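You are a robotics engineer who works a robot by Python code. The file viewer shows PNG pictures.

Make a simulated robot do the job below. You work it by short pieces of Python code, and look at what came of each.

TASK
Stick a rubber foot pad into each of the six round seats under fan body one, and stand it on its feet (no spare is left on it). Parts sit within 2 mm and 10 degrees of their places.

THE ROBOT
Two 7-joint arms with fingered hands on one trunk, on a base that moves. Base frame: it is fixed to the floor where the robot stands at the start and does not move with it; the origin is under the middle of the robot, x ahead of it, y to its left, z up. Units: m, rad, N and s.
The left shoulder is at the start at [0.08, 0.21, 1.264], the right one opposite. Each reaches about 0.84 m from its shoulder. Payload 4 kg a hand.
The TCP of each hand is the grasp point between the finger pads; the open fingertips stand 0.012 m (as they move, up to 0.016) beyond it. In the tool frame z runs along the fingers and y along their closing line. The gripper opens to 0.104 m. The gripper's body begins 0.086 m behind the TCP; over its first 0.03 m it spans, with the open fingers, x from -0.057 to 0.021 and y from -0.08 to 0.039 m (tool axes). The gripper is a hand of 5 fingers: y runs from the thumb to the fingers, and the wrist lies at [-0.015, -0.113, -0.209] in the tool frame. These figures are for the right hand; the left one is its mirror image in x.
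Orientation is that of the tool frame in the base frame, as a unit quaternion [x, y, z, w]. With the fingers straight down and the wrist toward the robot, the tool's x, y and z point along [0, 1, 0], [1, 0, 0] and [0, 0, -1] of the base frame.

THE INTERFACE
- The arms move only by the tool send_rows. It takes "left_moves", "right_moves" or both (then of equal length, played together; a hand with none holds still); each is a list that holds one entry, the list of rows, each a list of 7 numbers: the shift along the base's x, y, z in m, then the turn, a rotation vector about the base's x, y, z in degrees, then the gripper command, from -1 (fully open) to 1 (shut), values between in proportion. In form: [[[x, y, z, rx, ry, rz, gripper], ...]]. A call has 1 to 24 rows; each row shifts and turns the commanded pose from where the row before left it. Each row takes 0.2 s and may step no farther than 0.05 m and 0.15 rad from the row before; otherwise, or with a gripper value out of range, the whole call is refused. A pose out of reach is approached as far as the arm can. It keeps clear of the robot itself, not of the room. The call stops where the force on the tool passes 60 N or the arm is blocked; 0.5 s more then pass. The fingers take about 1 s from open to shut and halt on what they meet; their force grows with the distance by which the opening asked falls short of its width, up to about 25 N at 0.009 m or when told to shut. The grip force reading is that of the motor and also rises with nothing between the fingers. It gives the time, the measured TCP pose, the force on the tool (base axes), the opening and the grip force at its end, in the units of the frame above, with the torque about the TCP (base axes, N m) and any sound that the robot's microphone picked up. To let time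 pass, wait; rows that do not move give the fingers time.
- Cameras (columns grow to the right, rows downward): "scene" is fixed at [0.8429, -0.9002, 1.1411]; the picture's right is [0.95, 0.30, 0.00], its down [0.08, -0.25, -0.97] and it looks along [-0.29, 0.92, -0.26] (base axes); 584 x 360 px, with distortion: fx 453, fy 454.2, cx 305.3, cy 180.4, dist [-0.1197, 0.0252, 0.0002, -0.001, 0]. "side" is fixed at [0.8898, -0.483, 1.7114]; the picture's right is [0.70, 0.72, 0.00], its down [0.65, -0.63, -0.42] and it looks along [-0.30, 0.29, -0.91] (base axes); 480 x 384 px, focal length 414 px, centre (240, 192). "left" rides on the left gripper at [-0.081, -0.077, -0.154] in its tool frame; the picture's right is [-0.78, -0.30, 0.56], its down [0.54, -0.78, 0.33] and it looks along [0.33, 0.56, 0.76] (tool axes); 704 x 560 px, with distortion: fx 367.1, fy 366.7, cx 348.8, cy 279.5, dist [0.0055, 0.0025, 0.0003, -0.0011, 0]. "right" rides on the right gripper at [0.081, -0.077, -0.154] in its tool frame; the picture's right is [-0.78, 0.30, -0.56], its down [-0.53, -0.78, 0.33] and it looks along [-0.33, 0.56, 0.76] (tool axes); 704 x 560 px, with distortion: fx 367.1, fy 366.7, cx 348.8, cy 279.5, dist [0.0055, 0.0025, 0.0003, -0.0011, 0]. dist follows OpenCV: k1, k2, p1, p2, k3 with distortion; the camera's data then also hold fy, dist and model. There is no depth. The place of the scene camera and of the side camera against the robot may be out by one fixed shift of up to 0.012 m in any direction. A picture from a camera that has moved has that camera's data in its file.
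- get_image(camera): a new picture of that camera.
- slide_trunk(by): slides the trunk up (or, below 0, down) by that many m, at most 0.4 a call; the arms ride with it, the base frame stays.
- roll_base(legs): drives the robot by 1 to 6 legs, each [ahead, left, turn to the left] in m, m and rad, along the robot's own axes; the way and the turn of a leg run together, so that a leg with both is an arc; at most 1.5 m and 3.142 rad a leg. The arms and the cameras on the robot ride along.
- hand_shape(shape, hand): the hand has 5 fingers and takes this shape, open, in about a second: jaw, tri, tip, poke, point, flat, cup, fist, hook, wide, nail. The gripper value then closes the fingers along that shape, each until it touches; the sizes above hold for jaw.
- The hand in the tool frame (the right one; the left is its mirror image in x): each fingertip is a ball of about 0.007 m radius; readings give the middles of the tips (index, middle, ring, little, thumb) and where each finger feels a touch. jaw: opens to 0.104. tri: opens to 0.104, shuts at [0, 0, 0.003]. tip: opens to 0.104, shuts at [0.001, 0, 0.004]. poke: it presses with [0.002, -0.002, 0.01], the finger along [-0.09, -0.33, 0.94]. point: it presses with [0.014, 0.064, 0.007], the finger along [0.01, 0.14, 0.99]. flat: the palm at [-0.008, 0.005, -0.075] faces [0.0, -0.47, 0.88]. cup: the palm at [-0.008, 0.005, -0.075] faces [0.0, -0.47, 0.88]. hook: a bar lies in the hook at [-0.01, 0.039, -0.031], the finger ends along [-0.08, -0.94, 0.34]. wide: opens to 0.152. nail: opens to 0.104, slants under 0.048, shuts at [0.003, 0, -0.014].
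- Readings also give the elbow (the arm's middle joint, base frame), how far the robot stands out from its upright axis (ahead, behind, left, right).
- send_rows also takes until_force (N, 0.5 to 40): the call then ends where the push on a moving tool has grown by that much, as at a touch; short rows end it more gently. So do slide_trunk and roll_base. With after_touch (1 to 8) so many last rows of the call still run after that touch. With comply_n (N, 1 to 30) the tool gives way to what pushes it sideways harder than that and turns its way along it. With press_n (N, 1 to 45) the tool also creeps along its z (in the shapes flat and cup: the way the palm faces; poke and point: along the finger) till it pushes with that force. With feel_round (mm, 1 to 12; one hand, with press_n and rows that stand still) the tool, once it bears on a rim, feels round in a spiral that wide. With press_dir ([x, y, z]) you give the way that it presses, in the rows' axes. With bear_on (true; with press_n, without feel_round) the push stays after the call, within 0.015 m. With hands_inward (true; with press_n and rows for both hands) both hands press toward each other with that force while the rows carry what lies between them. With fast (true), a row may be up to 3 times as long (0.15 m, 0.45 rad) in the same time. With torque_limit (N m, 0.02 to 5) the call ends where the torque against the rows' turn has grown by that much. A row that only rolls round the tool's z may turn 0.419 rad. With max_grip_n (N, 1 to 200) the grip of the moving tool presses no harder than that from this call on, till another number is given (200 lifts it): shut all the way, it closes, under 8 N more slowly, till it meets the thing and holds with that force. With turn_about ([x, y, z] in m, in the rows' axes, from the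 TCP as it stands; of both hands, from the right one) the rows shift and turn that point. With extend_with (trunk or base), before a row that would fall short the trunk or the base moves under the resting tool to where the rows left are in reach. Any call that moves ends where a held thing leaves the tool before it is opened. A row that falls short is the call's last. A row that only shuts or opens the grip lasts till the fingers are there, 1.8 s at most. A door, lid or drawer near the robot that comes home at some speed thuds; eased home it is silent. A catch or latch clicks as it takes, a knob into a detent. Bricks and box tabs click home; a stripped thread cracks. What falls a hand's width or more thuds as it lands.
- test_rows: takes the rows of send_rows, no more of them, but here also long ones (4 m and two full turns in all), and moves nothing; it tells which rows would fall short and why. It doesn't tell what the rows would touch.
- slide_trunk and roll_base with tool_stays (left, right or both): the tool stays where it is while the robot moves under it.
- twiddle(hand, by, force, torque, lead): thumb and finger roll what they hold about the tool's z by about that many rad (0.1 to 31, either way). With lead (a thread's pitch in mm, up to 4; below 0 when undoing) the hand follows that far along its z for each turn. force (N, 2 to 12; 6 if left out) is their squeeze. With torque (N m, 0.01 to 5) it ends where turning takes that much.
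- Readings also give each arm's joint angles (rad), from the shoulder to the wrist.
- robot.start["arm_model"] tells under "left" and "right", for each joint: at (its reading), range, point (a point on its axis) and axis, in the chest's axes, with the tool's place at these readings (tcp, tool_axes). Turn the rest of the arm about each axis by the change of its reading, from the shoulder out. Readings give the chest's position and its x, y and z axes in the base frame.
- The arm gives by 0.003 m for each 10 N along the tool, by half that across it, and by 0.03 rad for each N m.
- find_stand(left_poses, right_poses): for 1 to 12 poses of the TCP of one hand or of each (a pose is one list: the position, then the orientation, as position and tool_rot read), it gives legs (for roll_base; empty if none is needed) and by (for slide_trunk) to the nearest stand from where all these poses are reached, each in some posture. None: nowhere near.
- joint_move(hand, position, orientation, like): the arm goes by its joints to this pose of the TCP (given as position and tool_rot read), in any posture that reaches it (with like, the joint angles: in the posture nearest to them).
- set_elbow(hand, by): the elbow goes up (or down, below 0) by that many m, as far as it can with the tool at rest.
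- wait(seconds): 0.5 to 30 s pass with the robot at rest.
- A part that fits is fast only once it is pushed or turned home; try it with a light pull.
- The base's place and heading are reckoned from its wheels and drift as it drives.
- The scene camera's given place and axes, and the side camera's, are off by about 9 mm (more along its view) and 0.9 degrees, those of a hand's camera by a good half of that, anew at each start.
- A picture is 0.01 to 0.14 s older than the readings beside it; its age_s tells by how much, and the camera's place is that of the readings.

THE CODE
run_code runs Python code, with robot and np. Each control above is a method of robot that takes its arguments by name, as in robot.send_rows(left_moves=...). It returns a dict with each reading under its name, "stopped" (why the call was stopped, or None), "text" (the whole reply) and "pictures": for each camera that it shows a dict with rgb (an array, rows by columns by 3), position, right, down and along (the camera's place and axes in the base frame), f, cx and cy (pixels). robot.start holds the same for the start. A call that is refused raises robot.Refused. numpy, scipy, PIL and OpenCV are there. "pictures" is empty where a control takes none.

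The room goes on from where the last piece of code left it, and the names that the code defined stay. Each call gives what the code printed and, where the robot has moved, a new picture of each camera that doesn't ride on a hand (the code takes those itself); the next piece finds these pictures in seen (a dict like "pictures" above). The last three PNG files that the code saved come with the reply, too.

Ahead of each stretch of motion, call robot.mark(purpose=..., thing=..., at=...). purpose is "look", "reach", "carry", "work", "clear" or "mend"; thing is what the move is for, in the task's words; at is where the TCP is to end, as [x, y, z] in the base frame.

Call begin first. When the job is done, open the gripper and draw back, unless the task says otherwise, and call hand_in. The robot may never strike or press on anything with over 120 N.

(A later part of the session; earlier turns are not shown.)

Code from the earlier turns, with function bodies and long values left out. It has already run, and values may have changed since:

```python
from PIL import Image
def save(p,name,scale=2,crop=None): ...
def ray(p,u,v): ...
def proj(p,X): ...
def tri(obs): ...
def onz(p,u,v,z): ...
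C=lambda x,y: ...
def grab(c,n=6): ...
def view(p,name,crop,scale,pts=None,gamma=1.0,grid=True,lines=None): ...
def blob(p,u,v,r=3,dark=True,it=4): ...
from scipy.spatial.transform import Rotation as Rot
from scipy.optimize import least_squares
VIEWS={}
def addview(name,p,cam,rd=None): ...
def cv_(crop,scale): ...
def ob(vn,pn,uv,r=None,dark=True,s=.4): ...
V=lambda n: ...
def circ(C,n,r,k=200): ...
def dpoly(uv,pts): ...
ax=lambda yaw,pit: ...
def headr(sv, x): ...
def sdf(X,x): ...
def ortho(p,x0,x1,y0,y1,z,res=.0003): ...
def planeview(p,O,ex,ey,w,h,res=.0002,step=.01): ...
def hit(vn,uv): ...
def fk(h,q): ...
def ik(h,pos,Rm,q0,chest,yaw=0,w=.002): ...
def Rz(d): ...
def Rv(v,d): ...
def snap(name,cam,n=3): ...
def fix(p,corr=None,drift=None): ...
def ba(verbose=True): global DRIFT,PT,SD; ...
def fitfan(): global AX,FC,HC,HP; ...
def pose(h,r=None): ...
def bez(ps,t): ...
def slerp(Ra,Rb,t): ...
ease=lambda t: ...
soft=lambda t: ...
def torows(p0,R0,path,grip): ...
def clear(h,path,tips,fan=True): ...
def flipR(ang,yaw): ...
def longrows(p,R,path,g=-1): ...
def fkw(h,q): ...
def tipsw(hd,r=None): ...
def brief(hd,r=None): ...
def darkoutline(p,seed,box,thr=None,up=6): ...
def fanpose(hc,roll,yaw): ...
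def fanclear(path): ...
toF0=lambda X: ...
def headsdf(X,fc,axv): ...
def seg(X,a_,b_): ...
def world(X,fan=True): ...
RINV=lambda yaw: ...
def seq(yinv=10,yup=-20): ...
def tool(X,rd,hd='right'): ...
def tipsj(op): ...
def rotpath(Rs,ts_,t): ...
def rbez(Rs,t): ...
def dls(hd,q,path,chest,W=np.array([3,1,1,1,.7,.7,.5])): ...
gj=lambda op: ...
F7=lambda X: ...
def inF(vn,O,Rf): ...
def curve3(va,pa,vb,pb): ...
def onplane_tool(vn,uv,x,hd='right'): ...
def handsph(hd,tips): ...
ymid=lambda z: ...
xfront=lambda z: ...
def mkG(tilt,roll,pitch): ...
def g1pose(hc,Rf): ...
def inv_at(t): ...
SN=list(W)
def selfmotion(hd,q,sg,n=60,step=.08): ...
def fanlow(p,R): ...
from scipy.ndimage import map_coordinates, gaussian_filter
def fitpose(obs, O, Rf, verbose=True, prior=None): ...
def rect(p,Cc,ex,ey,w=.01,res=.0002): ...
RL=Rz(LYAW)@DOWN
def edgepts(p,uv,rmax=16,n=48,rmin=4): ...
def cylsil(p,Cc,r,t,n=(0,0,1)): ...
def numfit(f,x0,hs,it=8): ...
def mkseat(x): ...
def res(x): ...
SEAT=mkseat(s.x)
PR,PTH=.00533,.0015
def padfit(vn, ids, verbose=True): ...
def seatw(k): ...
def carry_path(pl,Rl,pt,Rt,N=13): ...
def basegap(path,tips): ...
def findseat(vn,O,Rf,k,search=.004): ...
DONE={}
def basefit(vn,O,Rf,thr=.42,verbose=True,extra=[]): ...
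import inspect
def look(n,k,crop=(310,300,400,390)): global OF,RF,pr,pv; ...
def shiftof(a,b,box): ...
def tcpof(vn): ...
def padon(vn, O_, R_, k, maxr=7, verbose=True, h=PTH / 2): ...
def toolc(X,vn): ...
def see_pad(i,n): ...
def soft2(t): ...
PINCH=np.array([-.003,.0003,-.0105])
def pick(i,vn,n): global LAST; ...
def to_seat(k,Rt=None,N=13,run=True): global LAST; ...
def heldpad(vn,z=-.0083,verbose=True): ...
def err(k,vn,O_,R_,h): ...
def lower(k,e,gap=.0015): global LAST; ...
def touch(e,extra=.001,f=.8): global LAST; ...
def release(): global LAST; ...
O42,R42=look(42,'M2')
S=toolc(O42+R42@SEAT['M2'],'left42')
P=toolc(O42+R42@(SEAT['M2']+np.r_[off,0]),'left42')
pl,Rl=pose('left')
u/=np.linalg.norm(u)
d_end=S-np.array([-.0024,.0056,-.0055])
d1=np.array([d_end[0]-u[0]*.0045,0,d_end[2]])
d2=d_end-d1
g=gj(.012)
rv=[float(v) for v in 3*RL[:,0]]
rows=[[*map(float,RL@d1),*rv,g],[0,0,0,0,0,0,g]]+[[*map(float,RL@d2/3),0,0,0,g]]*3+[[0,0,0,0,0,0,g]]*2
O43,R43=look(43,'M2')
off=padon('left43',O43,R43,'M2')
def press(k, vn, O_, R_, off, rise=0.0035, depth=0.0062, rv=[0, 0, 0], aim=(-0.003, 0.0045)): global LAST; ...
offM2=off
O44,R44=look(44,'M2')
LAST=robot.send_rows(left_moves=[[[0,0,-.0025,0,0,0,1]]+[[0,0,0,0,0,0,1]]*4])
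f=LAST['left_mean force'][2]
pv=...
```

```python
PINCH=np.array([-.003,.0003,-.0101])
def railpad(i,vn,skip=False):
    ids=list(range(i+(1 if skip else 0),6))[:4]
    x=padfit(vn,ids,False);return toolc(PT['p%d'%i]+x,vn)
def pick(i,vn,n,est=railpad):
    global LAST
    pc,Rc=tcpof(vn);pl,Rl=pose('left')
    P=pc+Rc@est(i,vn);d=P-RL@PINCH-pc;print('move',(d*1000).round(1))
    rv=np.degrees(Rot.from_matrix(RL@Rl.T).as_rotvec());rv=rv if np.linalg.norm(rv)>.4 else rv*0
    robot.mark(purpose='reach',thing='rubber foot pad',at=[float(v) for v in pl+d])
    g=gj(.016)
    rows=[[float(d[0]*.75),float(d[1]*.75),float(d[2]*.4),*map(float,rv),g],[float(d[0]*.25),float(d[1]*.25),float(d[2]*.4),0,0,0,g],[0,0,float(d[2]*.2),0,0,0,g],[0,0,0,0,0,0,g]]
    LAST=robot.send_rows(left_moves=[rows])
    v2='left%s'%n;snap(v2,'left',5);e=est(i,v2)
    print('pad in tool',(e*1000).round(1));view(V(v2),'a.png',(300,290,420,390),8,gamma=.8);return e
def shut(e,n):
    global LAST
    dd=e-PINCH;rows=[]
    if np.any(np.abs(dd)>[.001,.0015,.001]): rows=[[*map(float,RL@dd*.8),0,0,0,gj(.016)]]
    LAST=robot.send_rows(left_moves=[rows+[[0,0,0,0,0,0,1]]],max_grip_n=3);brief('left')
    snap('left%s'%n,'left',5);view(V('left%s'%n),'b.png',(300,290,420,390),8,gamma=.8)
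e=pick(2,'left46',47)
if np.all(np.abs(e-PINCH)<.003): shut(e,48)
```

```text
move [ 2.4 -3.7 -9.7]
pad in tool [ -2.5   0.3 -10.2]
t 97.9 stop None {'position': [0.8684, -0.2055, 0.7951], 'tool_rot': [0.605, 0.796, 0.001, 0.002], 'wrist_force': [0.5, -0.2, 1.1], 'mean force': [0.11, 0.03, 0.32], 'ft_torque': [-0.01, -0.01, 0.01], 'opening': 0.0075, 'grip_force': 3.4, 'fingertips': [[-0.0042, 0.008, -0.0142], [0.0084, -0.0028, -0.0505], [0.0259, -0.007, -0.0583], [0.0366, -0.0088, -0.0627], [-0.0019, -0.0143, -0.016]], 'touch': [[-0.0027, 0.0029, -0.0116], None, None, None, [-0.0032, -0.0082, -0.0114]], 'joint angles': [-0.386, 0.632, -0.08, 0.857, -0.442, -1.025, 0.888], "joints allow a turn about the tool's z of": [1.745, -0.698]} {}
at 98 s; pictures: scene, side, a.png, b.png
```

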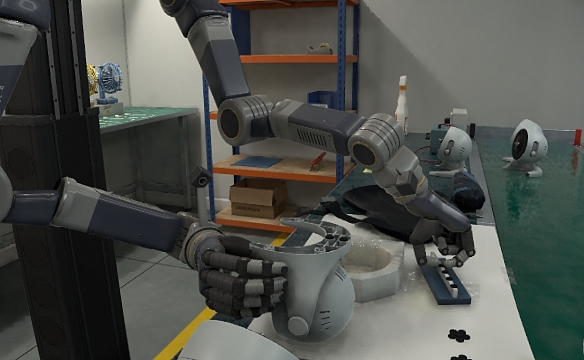

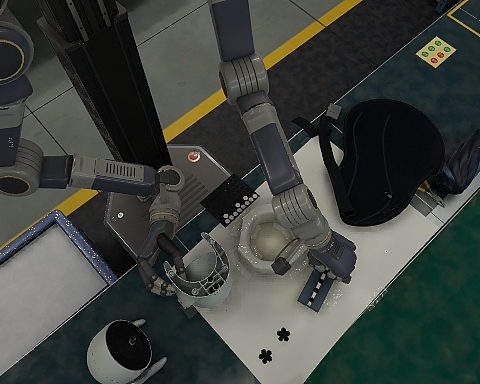

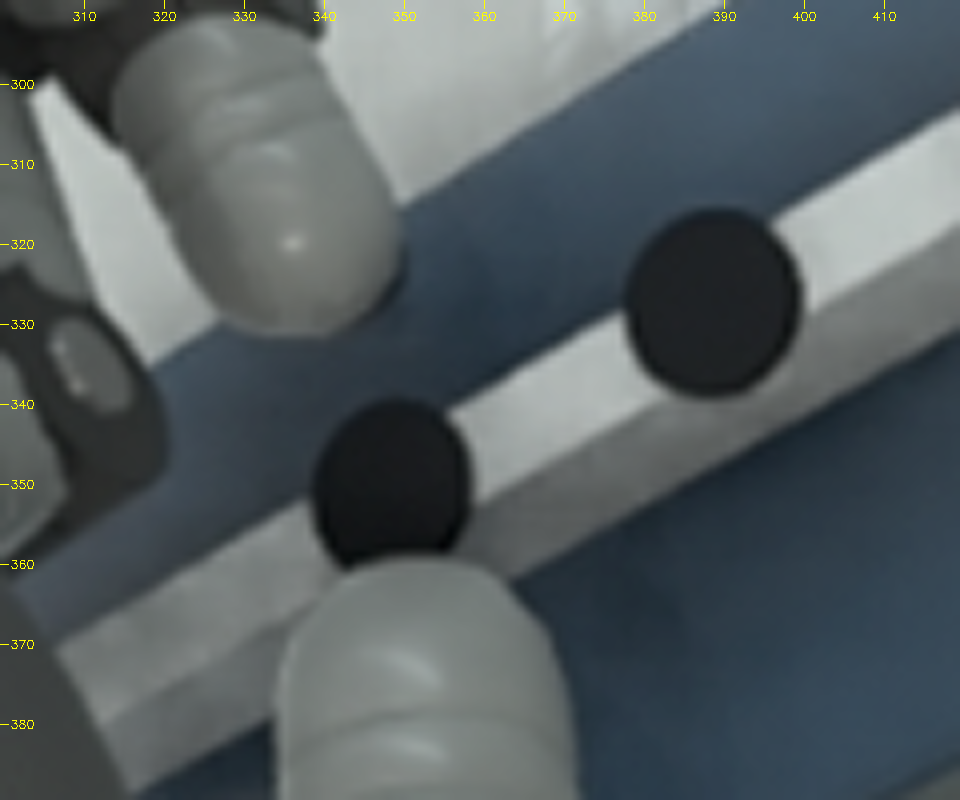

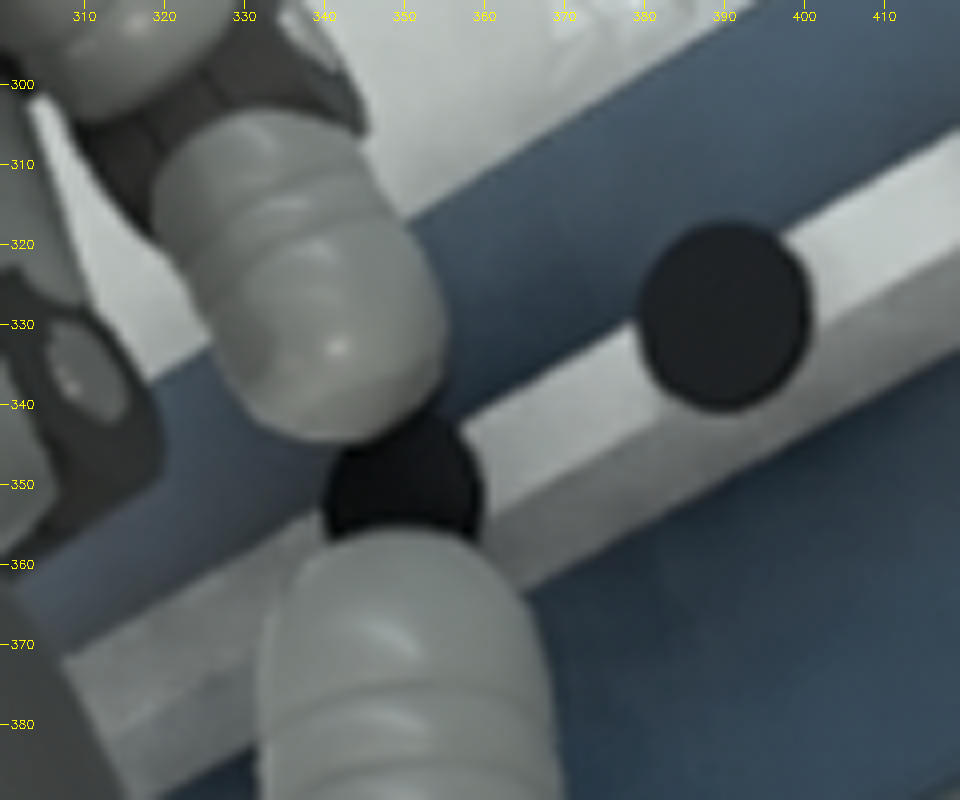

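```python
def padon2(vn,O_,R_,k):
    p=V(vn);S=O_+R_@SEAT[k];n=-R_[:,2];C0=S+n*PTH/2
    uv=proj(p,C0)[0]
    if not(25<uv[0]<679 and 25<uv[1]<535):return None,0
    g=gaussian_filter(VIEWS[vn]['rgb'].astype(float).mean(2),1.5)
    u0,v0=uv.astype(int);w=g[v0-6:v0+7,u0-6:u0+7]
    rad=np.abs(cylsil(p,C0,PR,PTH,n)-uv).max();r=int(rad)
    m=g[v0-r:v0+r+1,u0-r:u0+r+1]<w.min()+12
    jj,ii=np.nonzero(m);c_=(u0-r+ii.mean(),v0-r+jj.mean())
    E=edgepts(VIEWS[vn],c_,rad*1.7,n=72,rmin=2)
    if len(E)<20:return None,0
    E=E[:,:2];best=None
    for dx in np.arange(-.0044,.0045,.0004):
        for dy in np.arange(-.0044,.0045,.0004):
            r_=dpoly(cylsil(p,C0+R_@[dx,dy,0],PR,PTH,n),E);sc=np.exp(-(r_/.6)**2).sum()
            if best is None or sc>best[0]:best=(sc,dx,dy,r_)
    Ein=E[np.abs(best[3])<1.0]
    if len(Ein)<12:return None,0
    x,r_=numfit(lambda x:dpoly(cylsil(p,C0+R_@np.r_[x,0],PR,PTH,n),Ein),best[1:3],[1e-4]*2)
    return x,len(Ein)
def basefit(vn,O,Rf,thr=.42,verbose=True,extra=[],skip=()):
    pv=V(vn);O0,R0_=O,Rf;c0=O+Rf@[0,0,-.084]
    for it in range(2):
        det={k:findseat(vn,O,Rf,k,.0045 if it==0 else .0015) for k in SN if k not in DONE and k not in skip}
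        use={k:(SEAT[k],d_[0]) for k,d_ in det.items() if d_[1]>thr};sc={k:round(d_[1],2) for k,d_ in det.items()}
        for k in DONE:
            if k in skip:continue
            x,n=padon2(vn,O,Rf,k);sc[k]=n
            if n>=42:use[k]=(SEAT[k]+DONE[k]+[0,0,-PTH/2],proj(pv,O+Rf@(SEAT[k]+np.r_[x,-PTH/2]))[0])
        for k,X,uv in extra:use[k]=(X,np.array(uv))
        if not use: print('nothing seen',sc);return O,Rf,use
        def res(x):
            R_=Rot.from_rotvec(x[3:]).as_matrix()@R0_;o_=c0+x[:3]-R_@[0,0,-.084]
            return np.r_[np.concatenate([(proj(pv,o_+R_@X)[0]-uv)/.3 for X,uv in use.values()]),x[:3]/[.003,.003,.0012],x[3:]/[.015,.015,.03]]
        s=least_squares(res,np.zeros(6),x_scale=[.001]*3+[.02]*3);Rf=Rot.from_rotvec(s.x[3:]).as_matrix()@R0_;O=c0+s.x[:3]-Rf@[0,0,-.084]
    if verbose:print(sc,'res px',{k:(s.fun[2*i:2*i+2]*.3).round(1).tolist() for i,k in enumerate(use)})
    return O,Rf,use
OF,RF=O42,R42
to_seat('L2')
O49,R49=look(49,'L2');h=heldpad('left49');e=err('L2','left49',O49,R49,h)
view(pv,'c.png',(280,240,560,560),3,gamma=.8,pts=[O49+R49@SEAT[k] for k in SN])
```

```text
t 101.5 stop None {'position': [0.7323, -0.3748, 0.9222], 'tool_rot': [0.605, 0.796, 0.001, 0.002], 'wrist_force': [0.5, -0.3, 0.5], 'ft_torque': [-0.03, 0.01, 0.01], 'opening': 0.0043, 'grip_force': 3.1, 'fingertips': [[-0.0042, 0.008, -0.0142], [0.0079, -0.0023, -0.0527], [0.0251, -0.0062, -0.0616], [0.0367, -0.0064, -0.0658], [-0.002, -0.0132, -0.015]], 'touch': [[-0.0016, 0.0035, -0.009], None, None, None, [-0.0032, -0.0076, -0.0071]], 'joint angles': [-0.799, 0.709, -0.175, 1.169, -0.494, -1.618, 1.14], "joints allow a turn about the tool's z of": [2.793, -1.047]} {}
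{'R1': 0.86, 'R2': 0.88, 'L2': 0.29, 'L1': 0.81, 'M1': 60, 'M2': 67} res px {'R1': [0.2, -0.0], 'R2': [0.0, -0.1], 'L1': [-0.1, -0.3], 'M1': [-0.0, 0.3], 'M2': [-0.2, 0.1]}
L2 [-1.4 -2.1  4. ] world [ 0.7307 -0.3767  0.9182] [-0.028 -0.031 -0.999]
held pad [-2.79 -0.42] 37 / 60 0.21 px [351.5 352.6]
to go (tool) mm [ 0.38 -0.93 10.56]
at 102 s; pictures: scene, side, a.png, b.png, c.png
```

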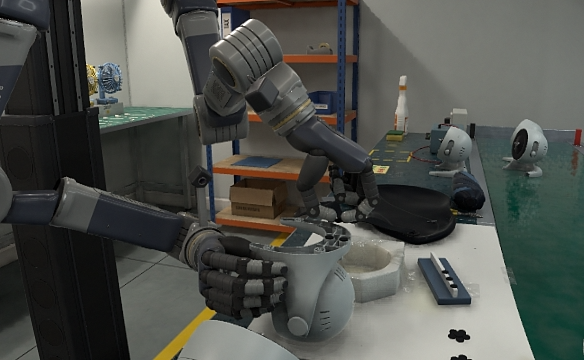

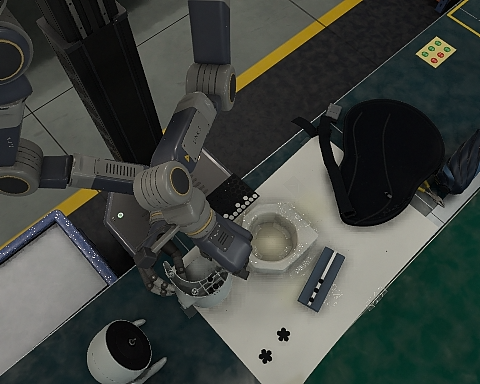

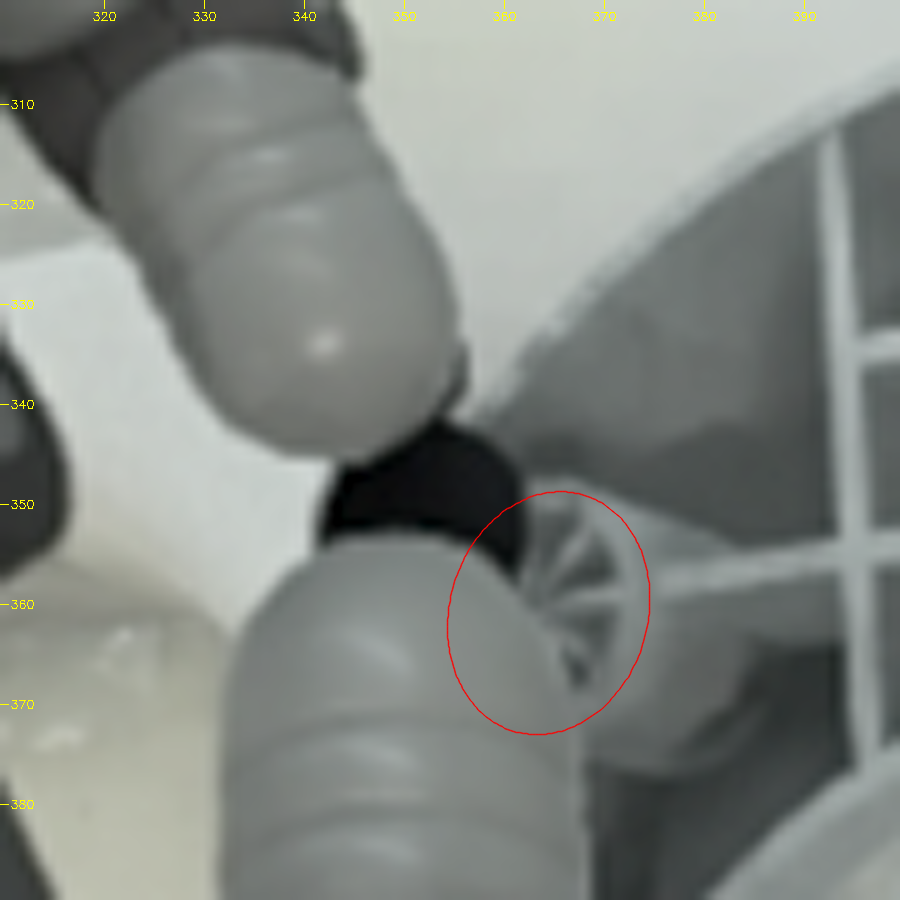

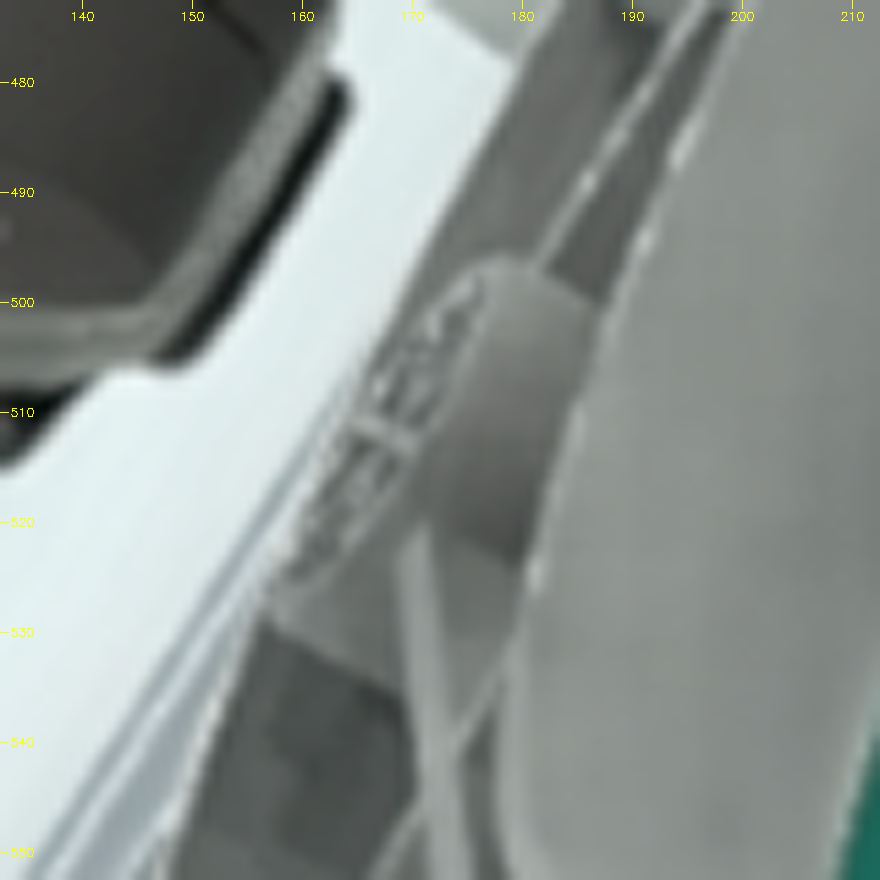

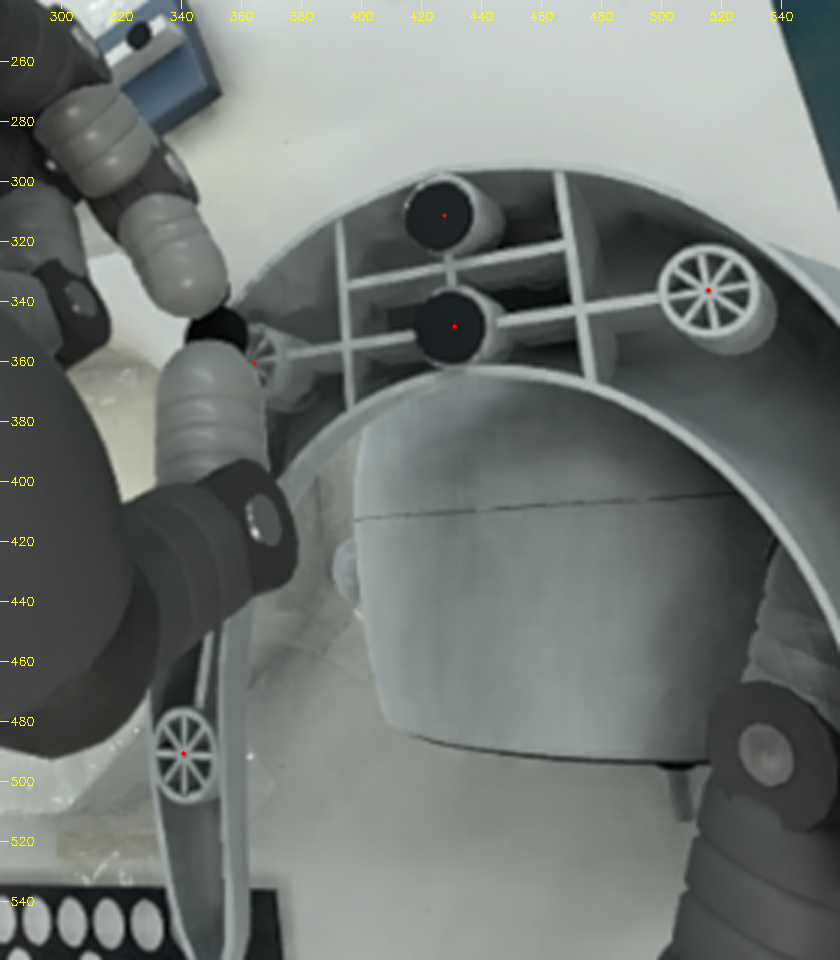

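```python
print({k:(SEAT[k]*1000).round(2).tolist() for k in SN})
S=O49+R49@SEAT['L2'];n_=R49[:,2]
sp=[np.array([S,S+.006*(np.cos(t)*R49[:,0]+np.sin(t)*R49[:,1])]) for t in np.arange(8)*np.pi/4]
i1=view(pv,None,(345,340,385,380),20,gamma=.9);i2=view(pv,None,(345,340,385,380),20,gamma=.9,lines=[circ(S,n_,.006)]+sp)
Image.fromarray(np.hstack([i1,i2])).save('a.png')
S=O49+R49@SEAT['R2'];sp=[np.array([S,S+.006*(np.cos(t)*R49[:,0]+np.sin(t)*R49[:,1])]) for t in np.arange(8)*np.pi/4]
view(pv,'b.png',(495,315,540,360),16,gamma=.9,lines=[circ(S,n_,.006)]+sp)
for k in DONE: print(k,padon2('left49',O49,R49,k))
```

```text
{'R1': [32.9, -49.24, -84.0], 'R2': [-23.7, -35.74, -84.0], 'M1': [-24.38, 0.0, -84.0], 'M2': [-42.0, 0.0, -84.0], 'L2': [-23.7, 35.74, -84.0], 'L1': [32.9, 49.24, -84.0]}
M1 (array([0.0003, 0.0005]), 60)
M2 (array([0.0002, 0.0005]), 67)
at 102 s; pictures: a.png, b.png
```

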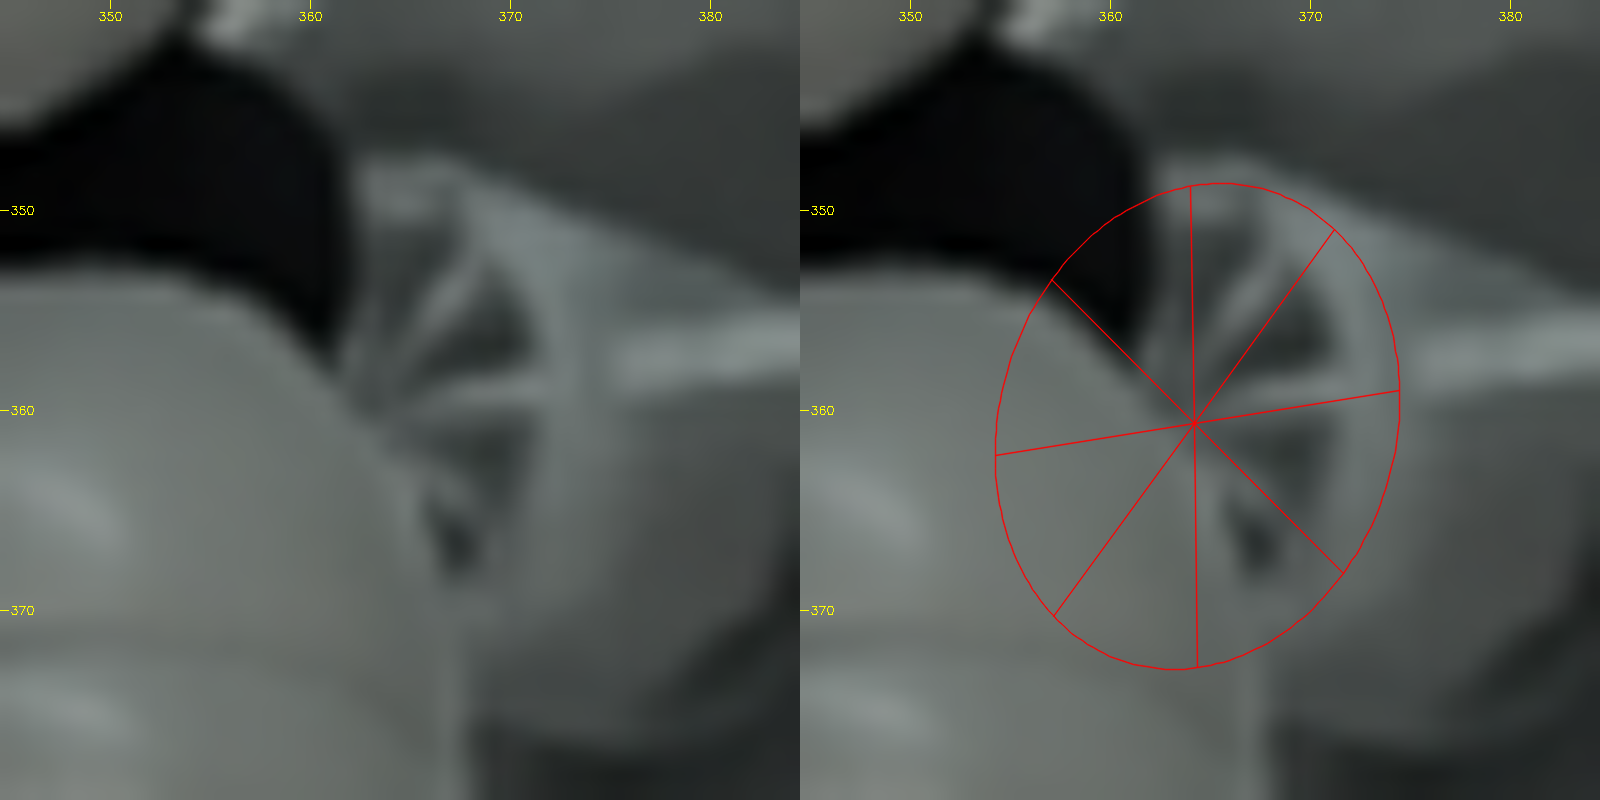

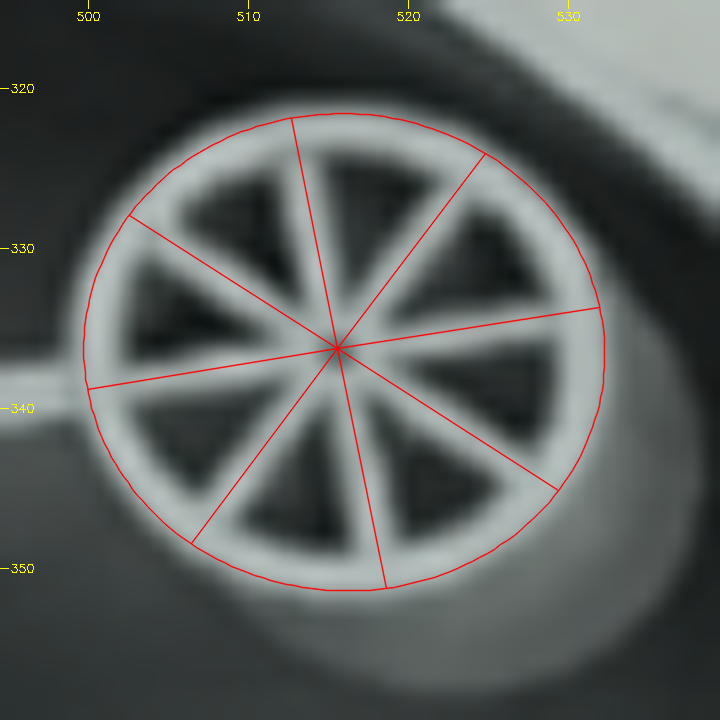

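```python
def onplane(p,uv,X0,n):
    o=np.array(p['position']);r=ray(p,*uv) if len(inspect.signature(ray).parameters)==3 else ray(p,uv)
    r=np.array(r[-1] if isinstance(r,tuple) else r).ravel();return o+r*((X0-o)@n)/(r@n)
Xs=onplane(pv,(362.6,360.2),O49+R49@SEAT['L2'],R49[:,2]);dl=R49.T@(Xs-O49)-SEAT['L2'];print(dl*1000,proj(pv,Xs))
SEAT['L2']=SEAT['L2']+dl*[1,1,0]
OF,RF=O49,R49
e=err('L2','left49',O49,R49,h)
lower('L2',e)
O50,R50=look(50,'L2');h=heldpad('left50');e=err('L2','left50',O50,R50,h)
```

```text
[-0.3673  0.9484 -0.    ] [[362.6 360.2]]
to go (tool) mm [ 1.16 -0.27 10.6 ]
t 102.4 stop None {'position': [0.731, -0.3739, 0.9136], 'tool_rot': [0.605, 0.796, 0.001, 0.002], 'wrist_force': [0.0, 0.0, 0.0], 'ft_torque': [0.01, -0.02, 0.04], 'opening': 0.0043, 'grip_force': 2.8, 'fingertips': [[-0.0042, 0.008, -0.0142], [0.0079, -0.0023, -0.0527], [0.0251, -0.0062, -0.0616], [0.0367, -0.0064, -0.0658], [-0.002, -0.0132, -0.015]], 'touch': [[-0.0015, 0.0032, -0.0089], None, None, None, [-0.0031, -0.0078, -0.0082]], 'joint angles': [-0.798, 0.698, -0.175, 1.159, -0.496, -1.6, 1.15], "joints allow a turn about the tool's z of": [2.793, -1.047]} {}
{'R1': 0.86, 'R2': 0.87, 'L2': 0.17, 'L1': 0.78, 'M1': 61, 'M2': 66} res px {'R1': [0.2, 0.0], 'R2': [-0.1, -0.2], 'L1': [-0.1, -0.4], 'M1': [0.0, 0.3], 'M2': [-0.2, 0.2]}
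L2 [-2.2 -0.5 -4.6] world [ 0.7311 -0.3761  0.9182] [-0.031 -0.031 -0.999]
held pad [-2.73 -0.23] 34 / 61 0.34 px [351.3 352.3]
to go (tool) mm [ 0.66 -0.48  2.55]
at 102 s; pictures: scene, side, a.png, b.png, c.png
```

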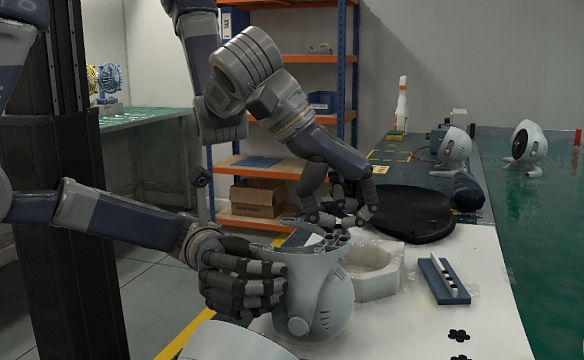

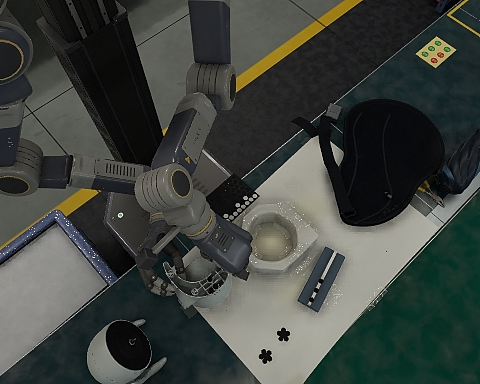

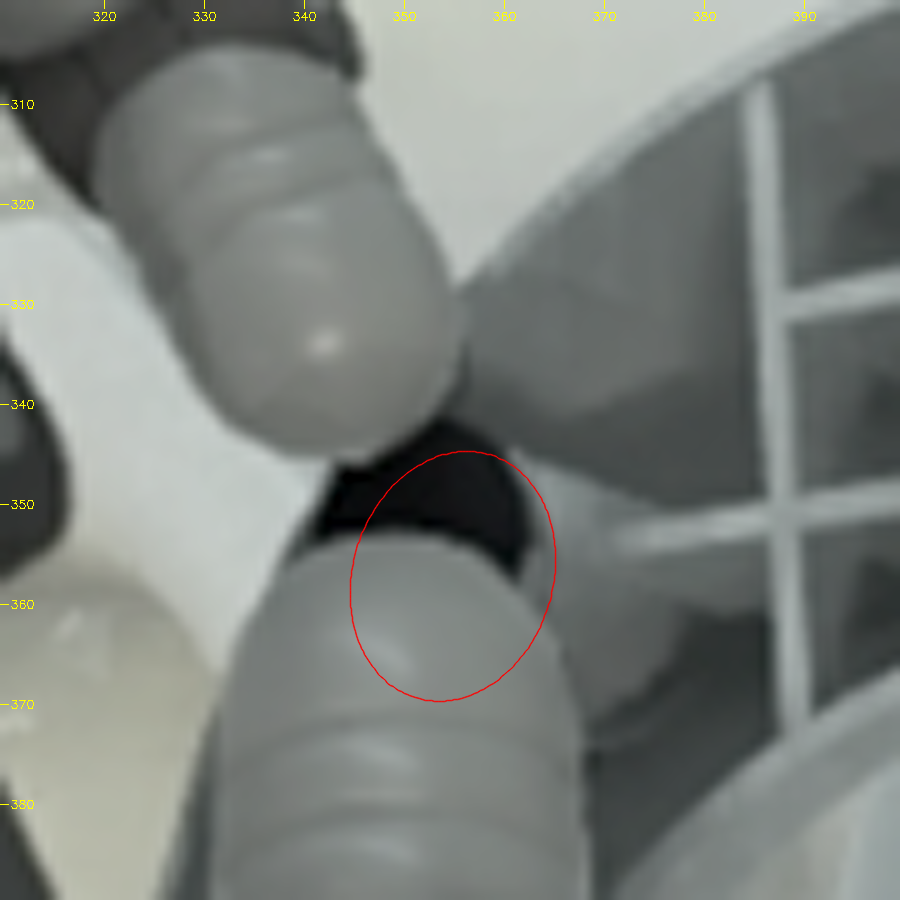

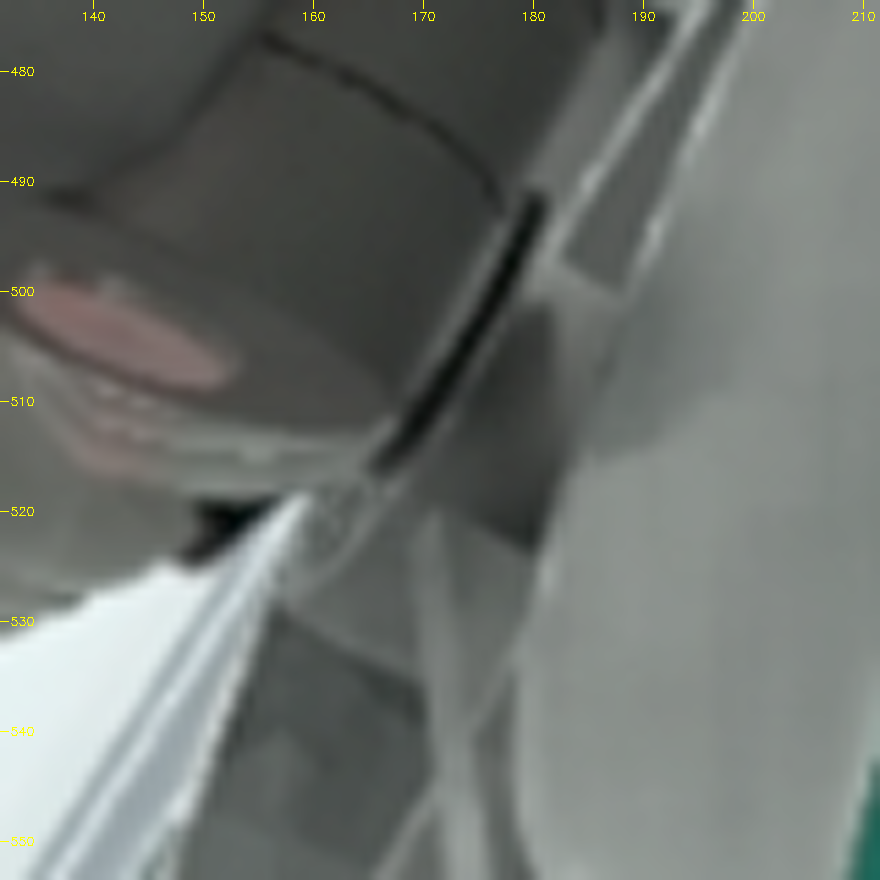

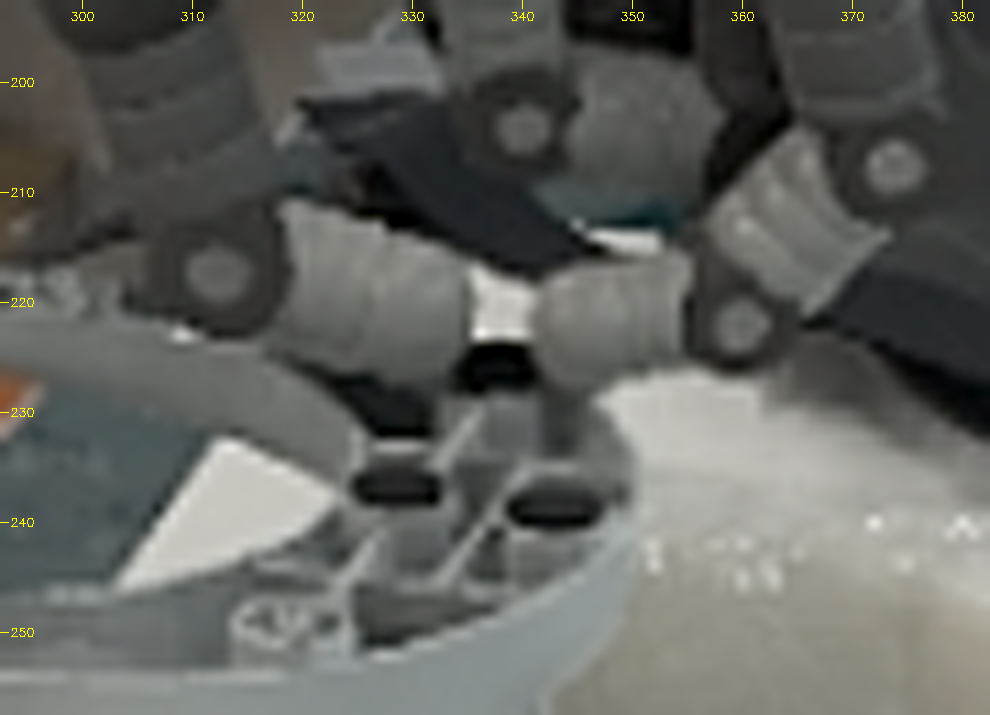

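```python
OF,RF=O50,R50
touch(e,extra=.0015,f=.7)
O51,R51=look(51,'L2');h=heldpad('left51');e=err('L2','left51',O51,R51,h)
```

```text
t 103.3 stop None {'position': [0.7318, -0.3735, 0.9111], 'tool_rot': [0.605, 0.796, 0.002, 0.004], 'wrist_force': [0.5, -0.2, 4.7], 'mean force': [0.47, 0.2, 4.28], 'ft_torque': [-0.02, -0.01, 0.0], 'opening': 0.0049, 'grip_force': 3.0, 'fingertips': [[-0.0042, 0.008, -0.0142], [0.0079, -0.0023, -0.0527], [0.0251, -0.0062, -0.0616], [0.0367, -0.0064, -0.0658], [-0.002, -0.0132, -0.015]], 'touch': [[-0.0022, 0.0026, -0.0091], None, None, None, [-0.0023, -0.0072, -0.0082]], 'joint angles': [-0.798, 0.689, -0.175, 1.166, -0.497, -1.593, 1.154], "joints allow a turn about the tool's z of": [2.793, -1.047]} {}
{'R1': 0.86, 'R2': 0.88, 'L2': 0.21, 'L1': 0.79, 'M1': 62, 'M2': 66} res px {'R1': [0.2, 0.0], 'R2': [-0.1, -0.1], 'L1': [-0.1, -0.4], 'M1': [-0.0, 0.3], 'M2': [-0.1, 0.2]}
L2 [-0.5 -0.  -6.5] world [ 0.7319 -0.3739  0.9176] [-0.031 -0.034 -0.999]
held pad [-2.71 -0.28] 31 / 64 0.2 px [351.2 352.4]
to go (tool) mm [-0.12  0.35  0.84]
at 103 s; pictures: scene, side, a.png, b.png, c.png
```

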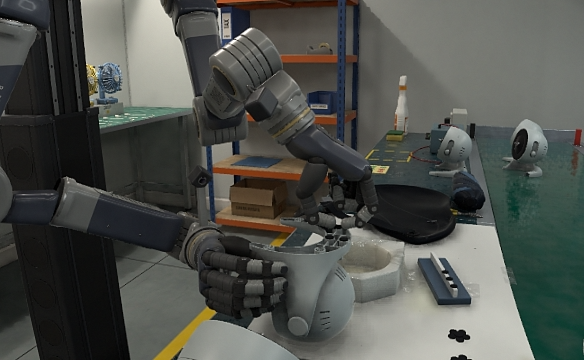

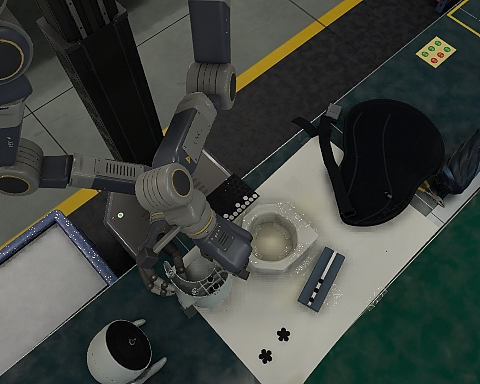

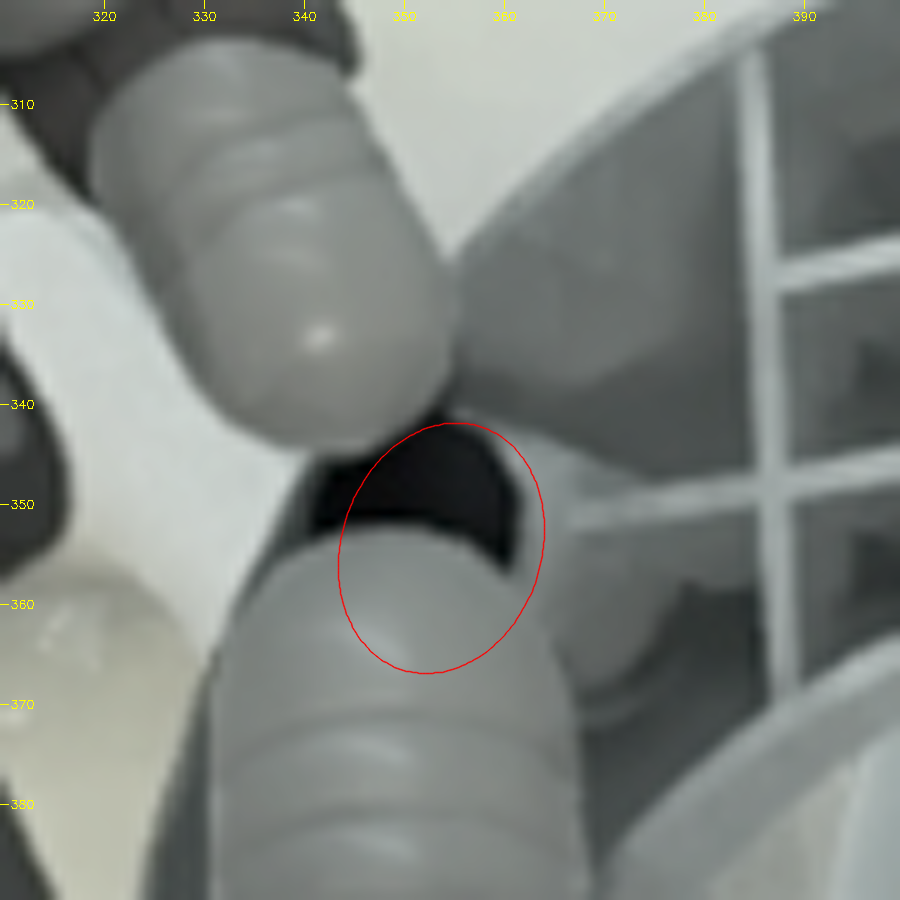

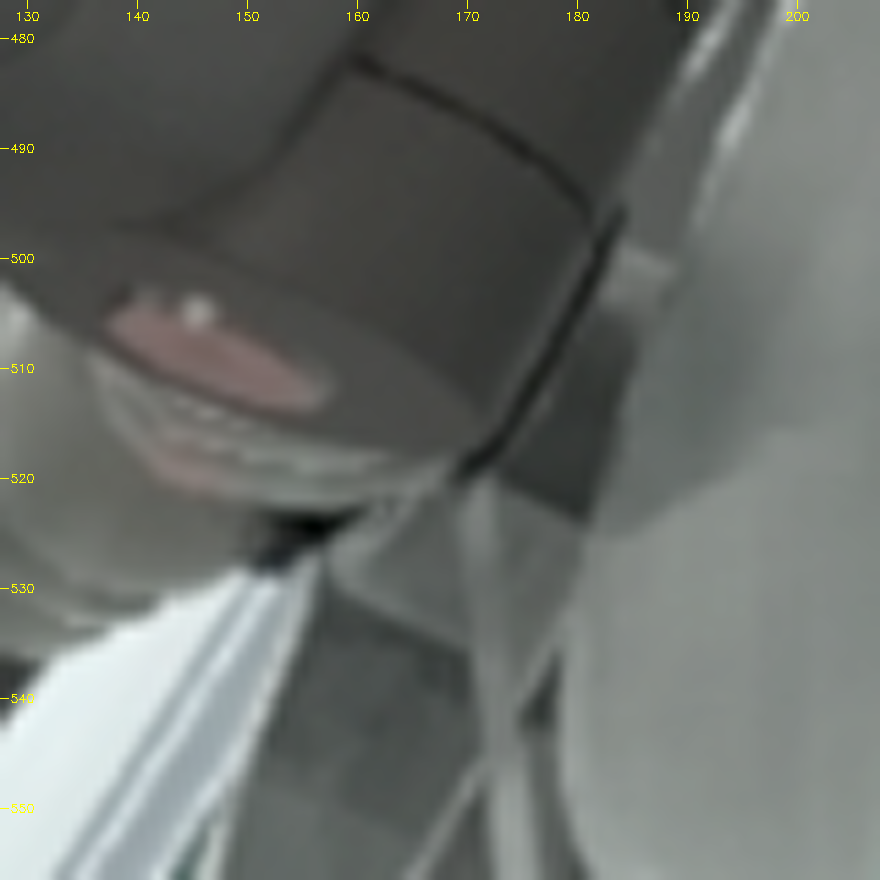

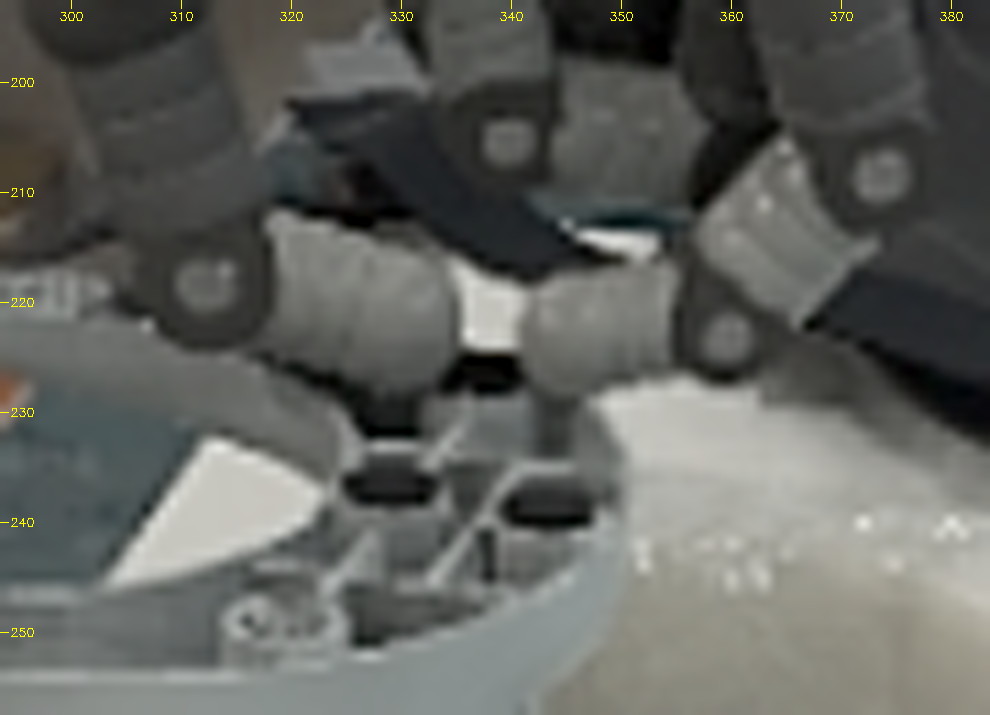

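```python
def release(f):
    global LAST
    pl,Rl=pose('left');robot.mark(purpose='work',thing='rubber foot pad',at=[float(v) for v in pl+[0,0,.005]])
    g=gj(.012);un=max(0,(f-2)/1600)
    rows=[[0,0,float(un),0,0,0,g],[0,0,.0005,0,0,0,g],[0,0,.0055,0,0,0,g]]
    LAST=robot.send_rows(left_moves=[rows]);brief('left')
OF,RF=O51,R51
release(4.3)
O52,R52=look(52,'L2');off=padon('left52',O52,R52,'L2');print(toolc(O52+R52@(SEAT['L2']+np.r_[off,0]),'left52')*1000)
```

```text
t 104.4 stop None {'position': [0.7307, -0.3738, 0.9164], 'tool_rot': [0.605, 0.796, 0.001, 0.002], 'wrist_force': [-0.7, 0.3, 0.4], 'ft_torque': [-0.01, -0.01, -0.01], 'opening': 0.0128, 'grip_force': 0.0, 'fingertips': [[-0.0032, 0.0131, -0.014], [0.008, -0.0032, -0.0516], [0.0244, -0.0058, -0.059], [0.0361, -0.0071, -0.0651], [-0.0014, -0.0139, -0.017]], 'joint angles': [-0.798, 0.695, -0.175, 1.169, -0.496, -1.606, 1.145], "joints allow a turn about the tool's z of": [2.793, -1.047]} {}
{'R1': 0.86, 'R2': 0.87, 'L2': 0.21, 'L1': 0.79, 'M1': 65, 'M2': 67} res px {'R1': [0.2, -0.0], 'R2': [-0.1, -0.1], 'L1': [-0.1, -0.4], 'M1': [-0.0, 0.4], 'M2': [-0.1, 0.2]}
L2 [-1.4 -0.7 -2.3] world [ 0.7304 -0.3753  0.9187] [-0.032 -0.031 -0.999]
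pad on L2 offset mm (fan x,y) [-0.55  0.96] n 54 / 72 rms 0.3
[-2.2052 -0.1764 -2.3748]
at 104 s; pictures: scene, side, a.png, b.png, c.png
```

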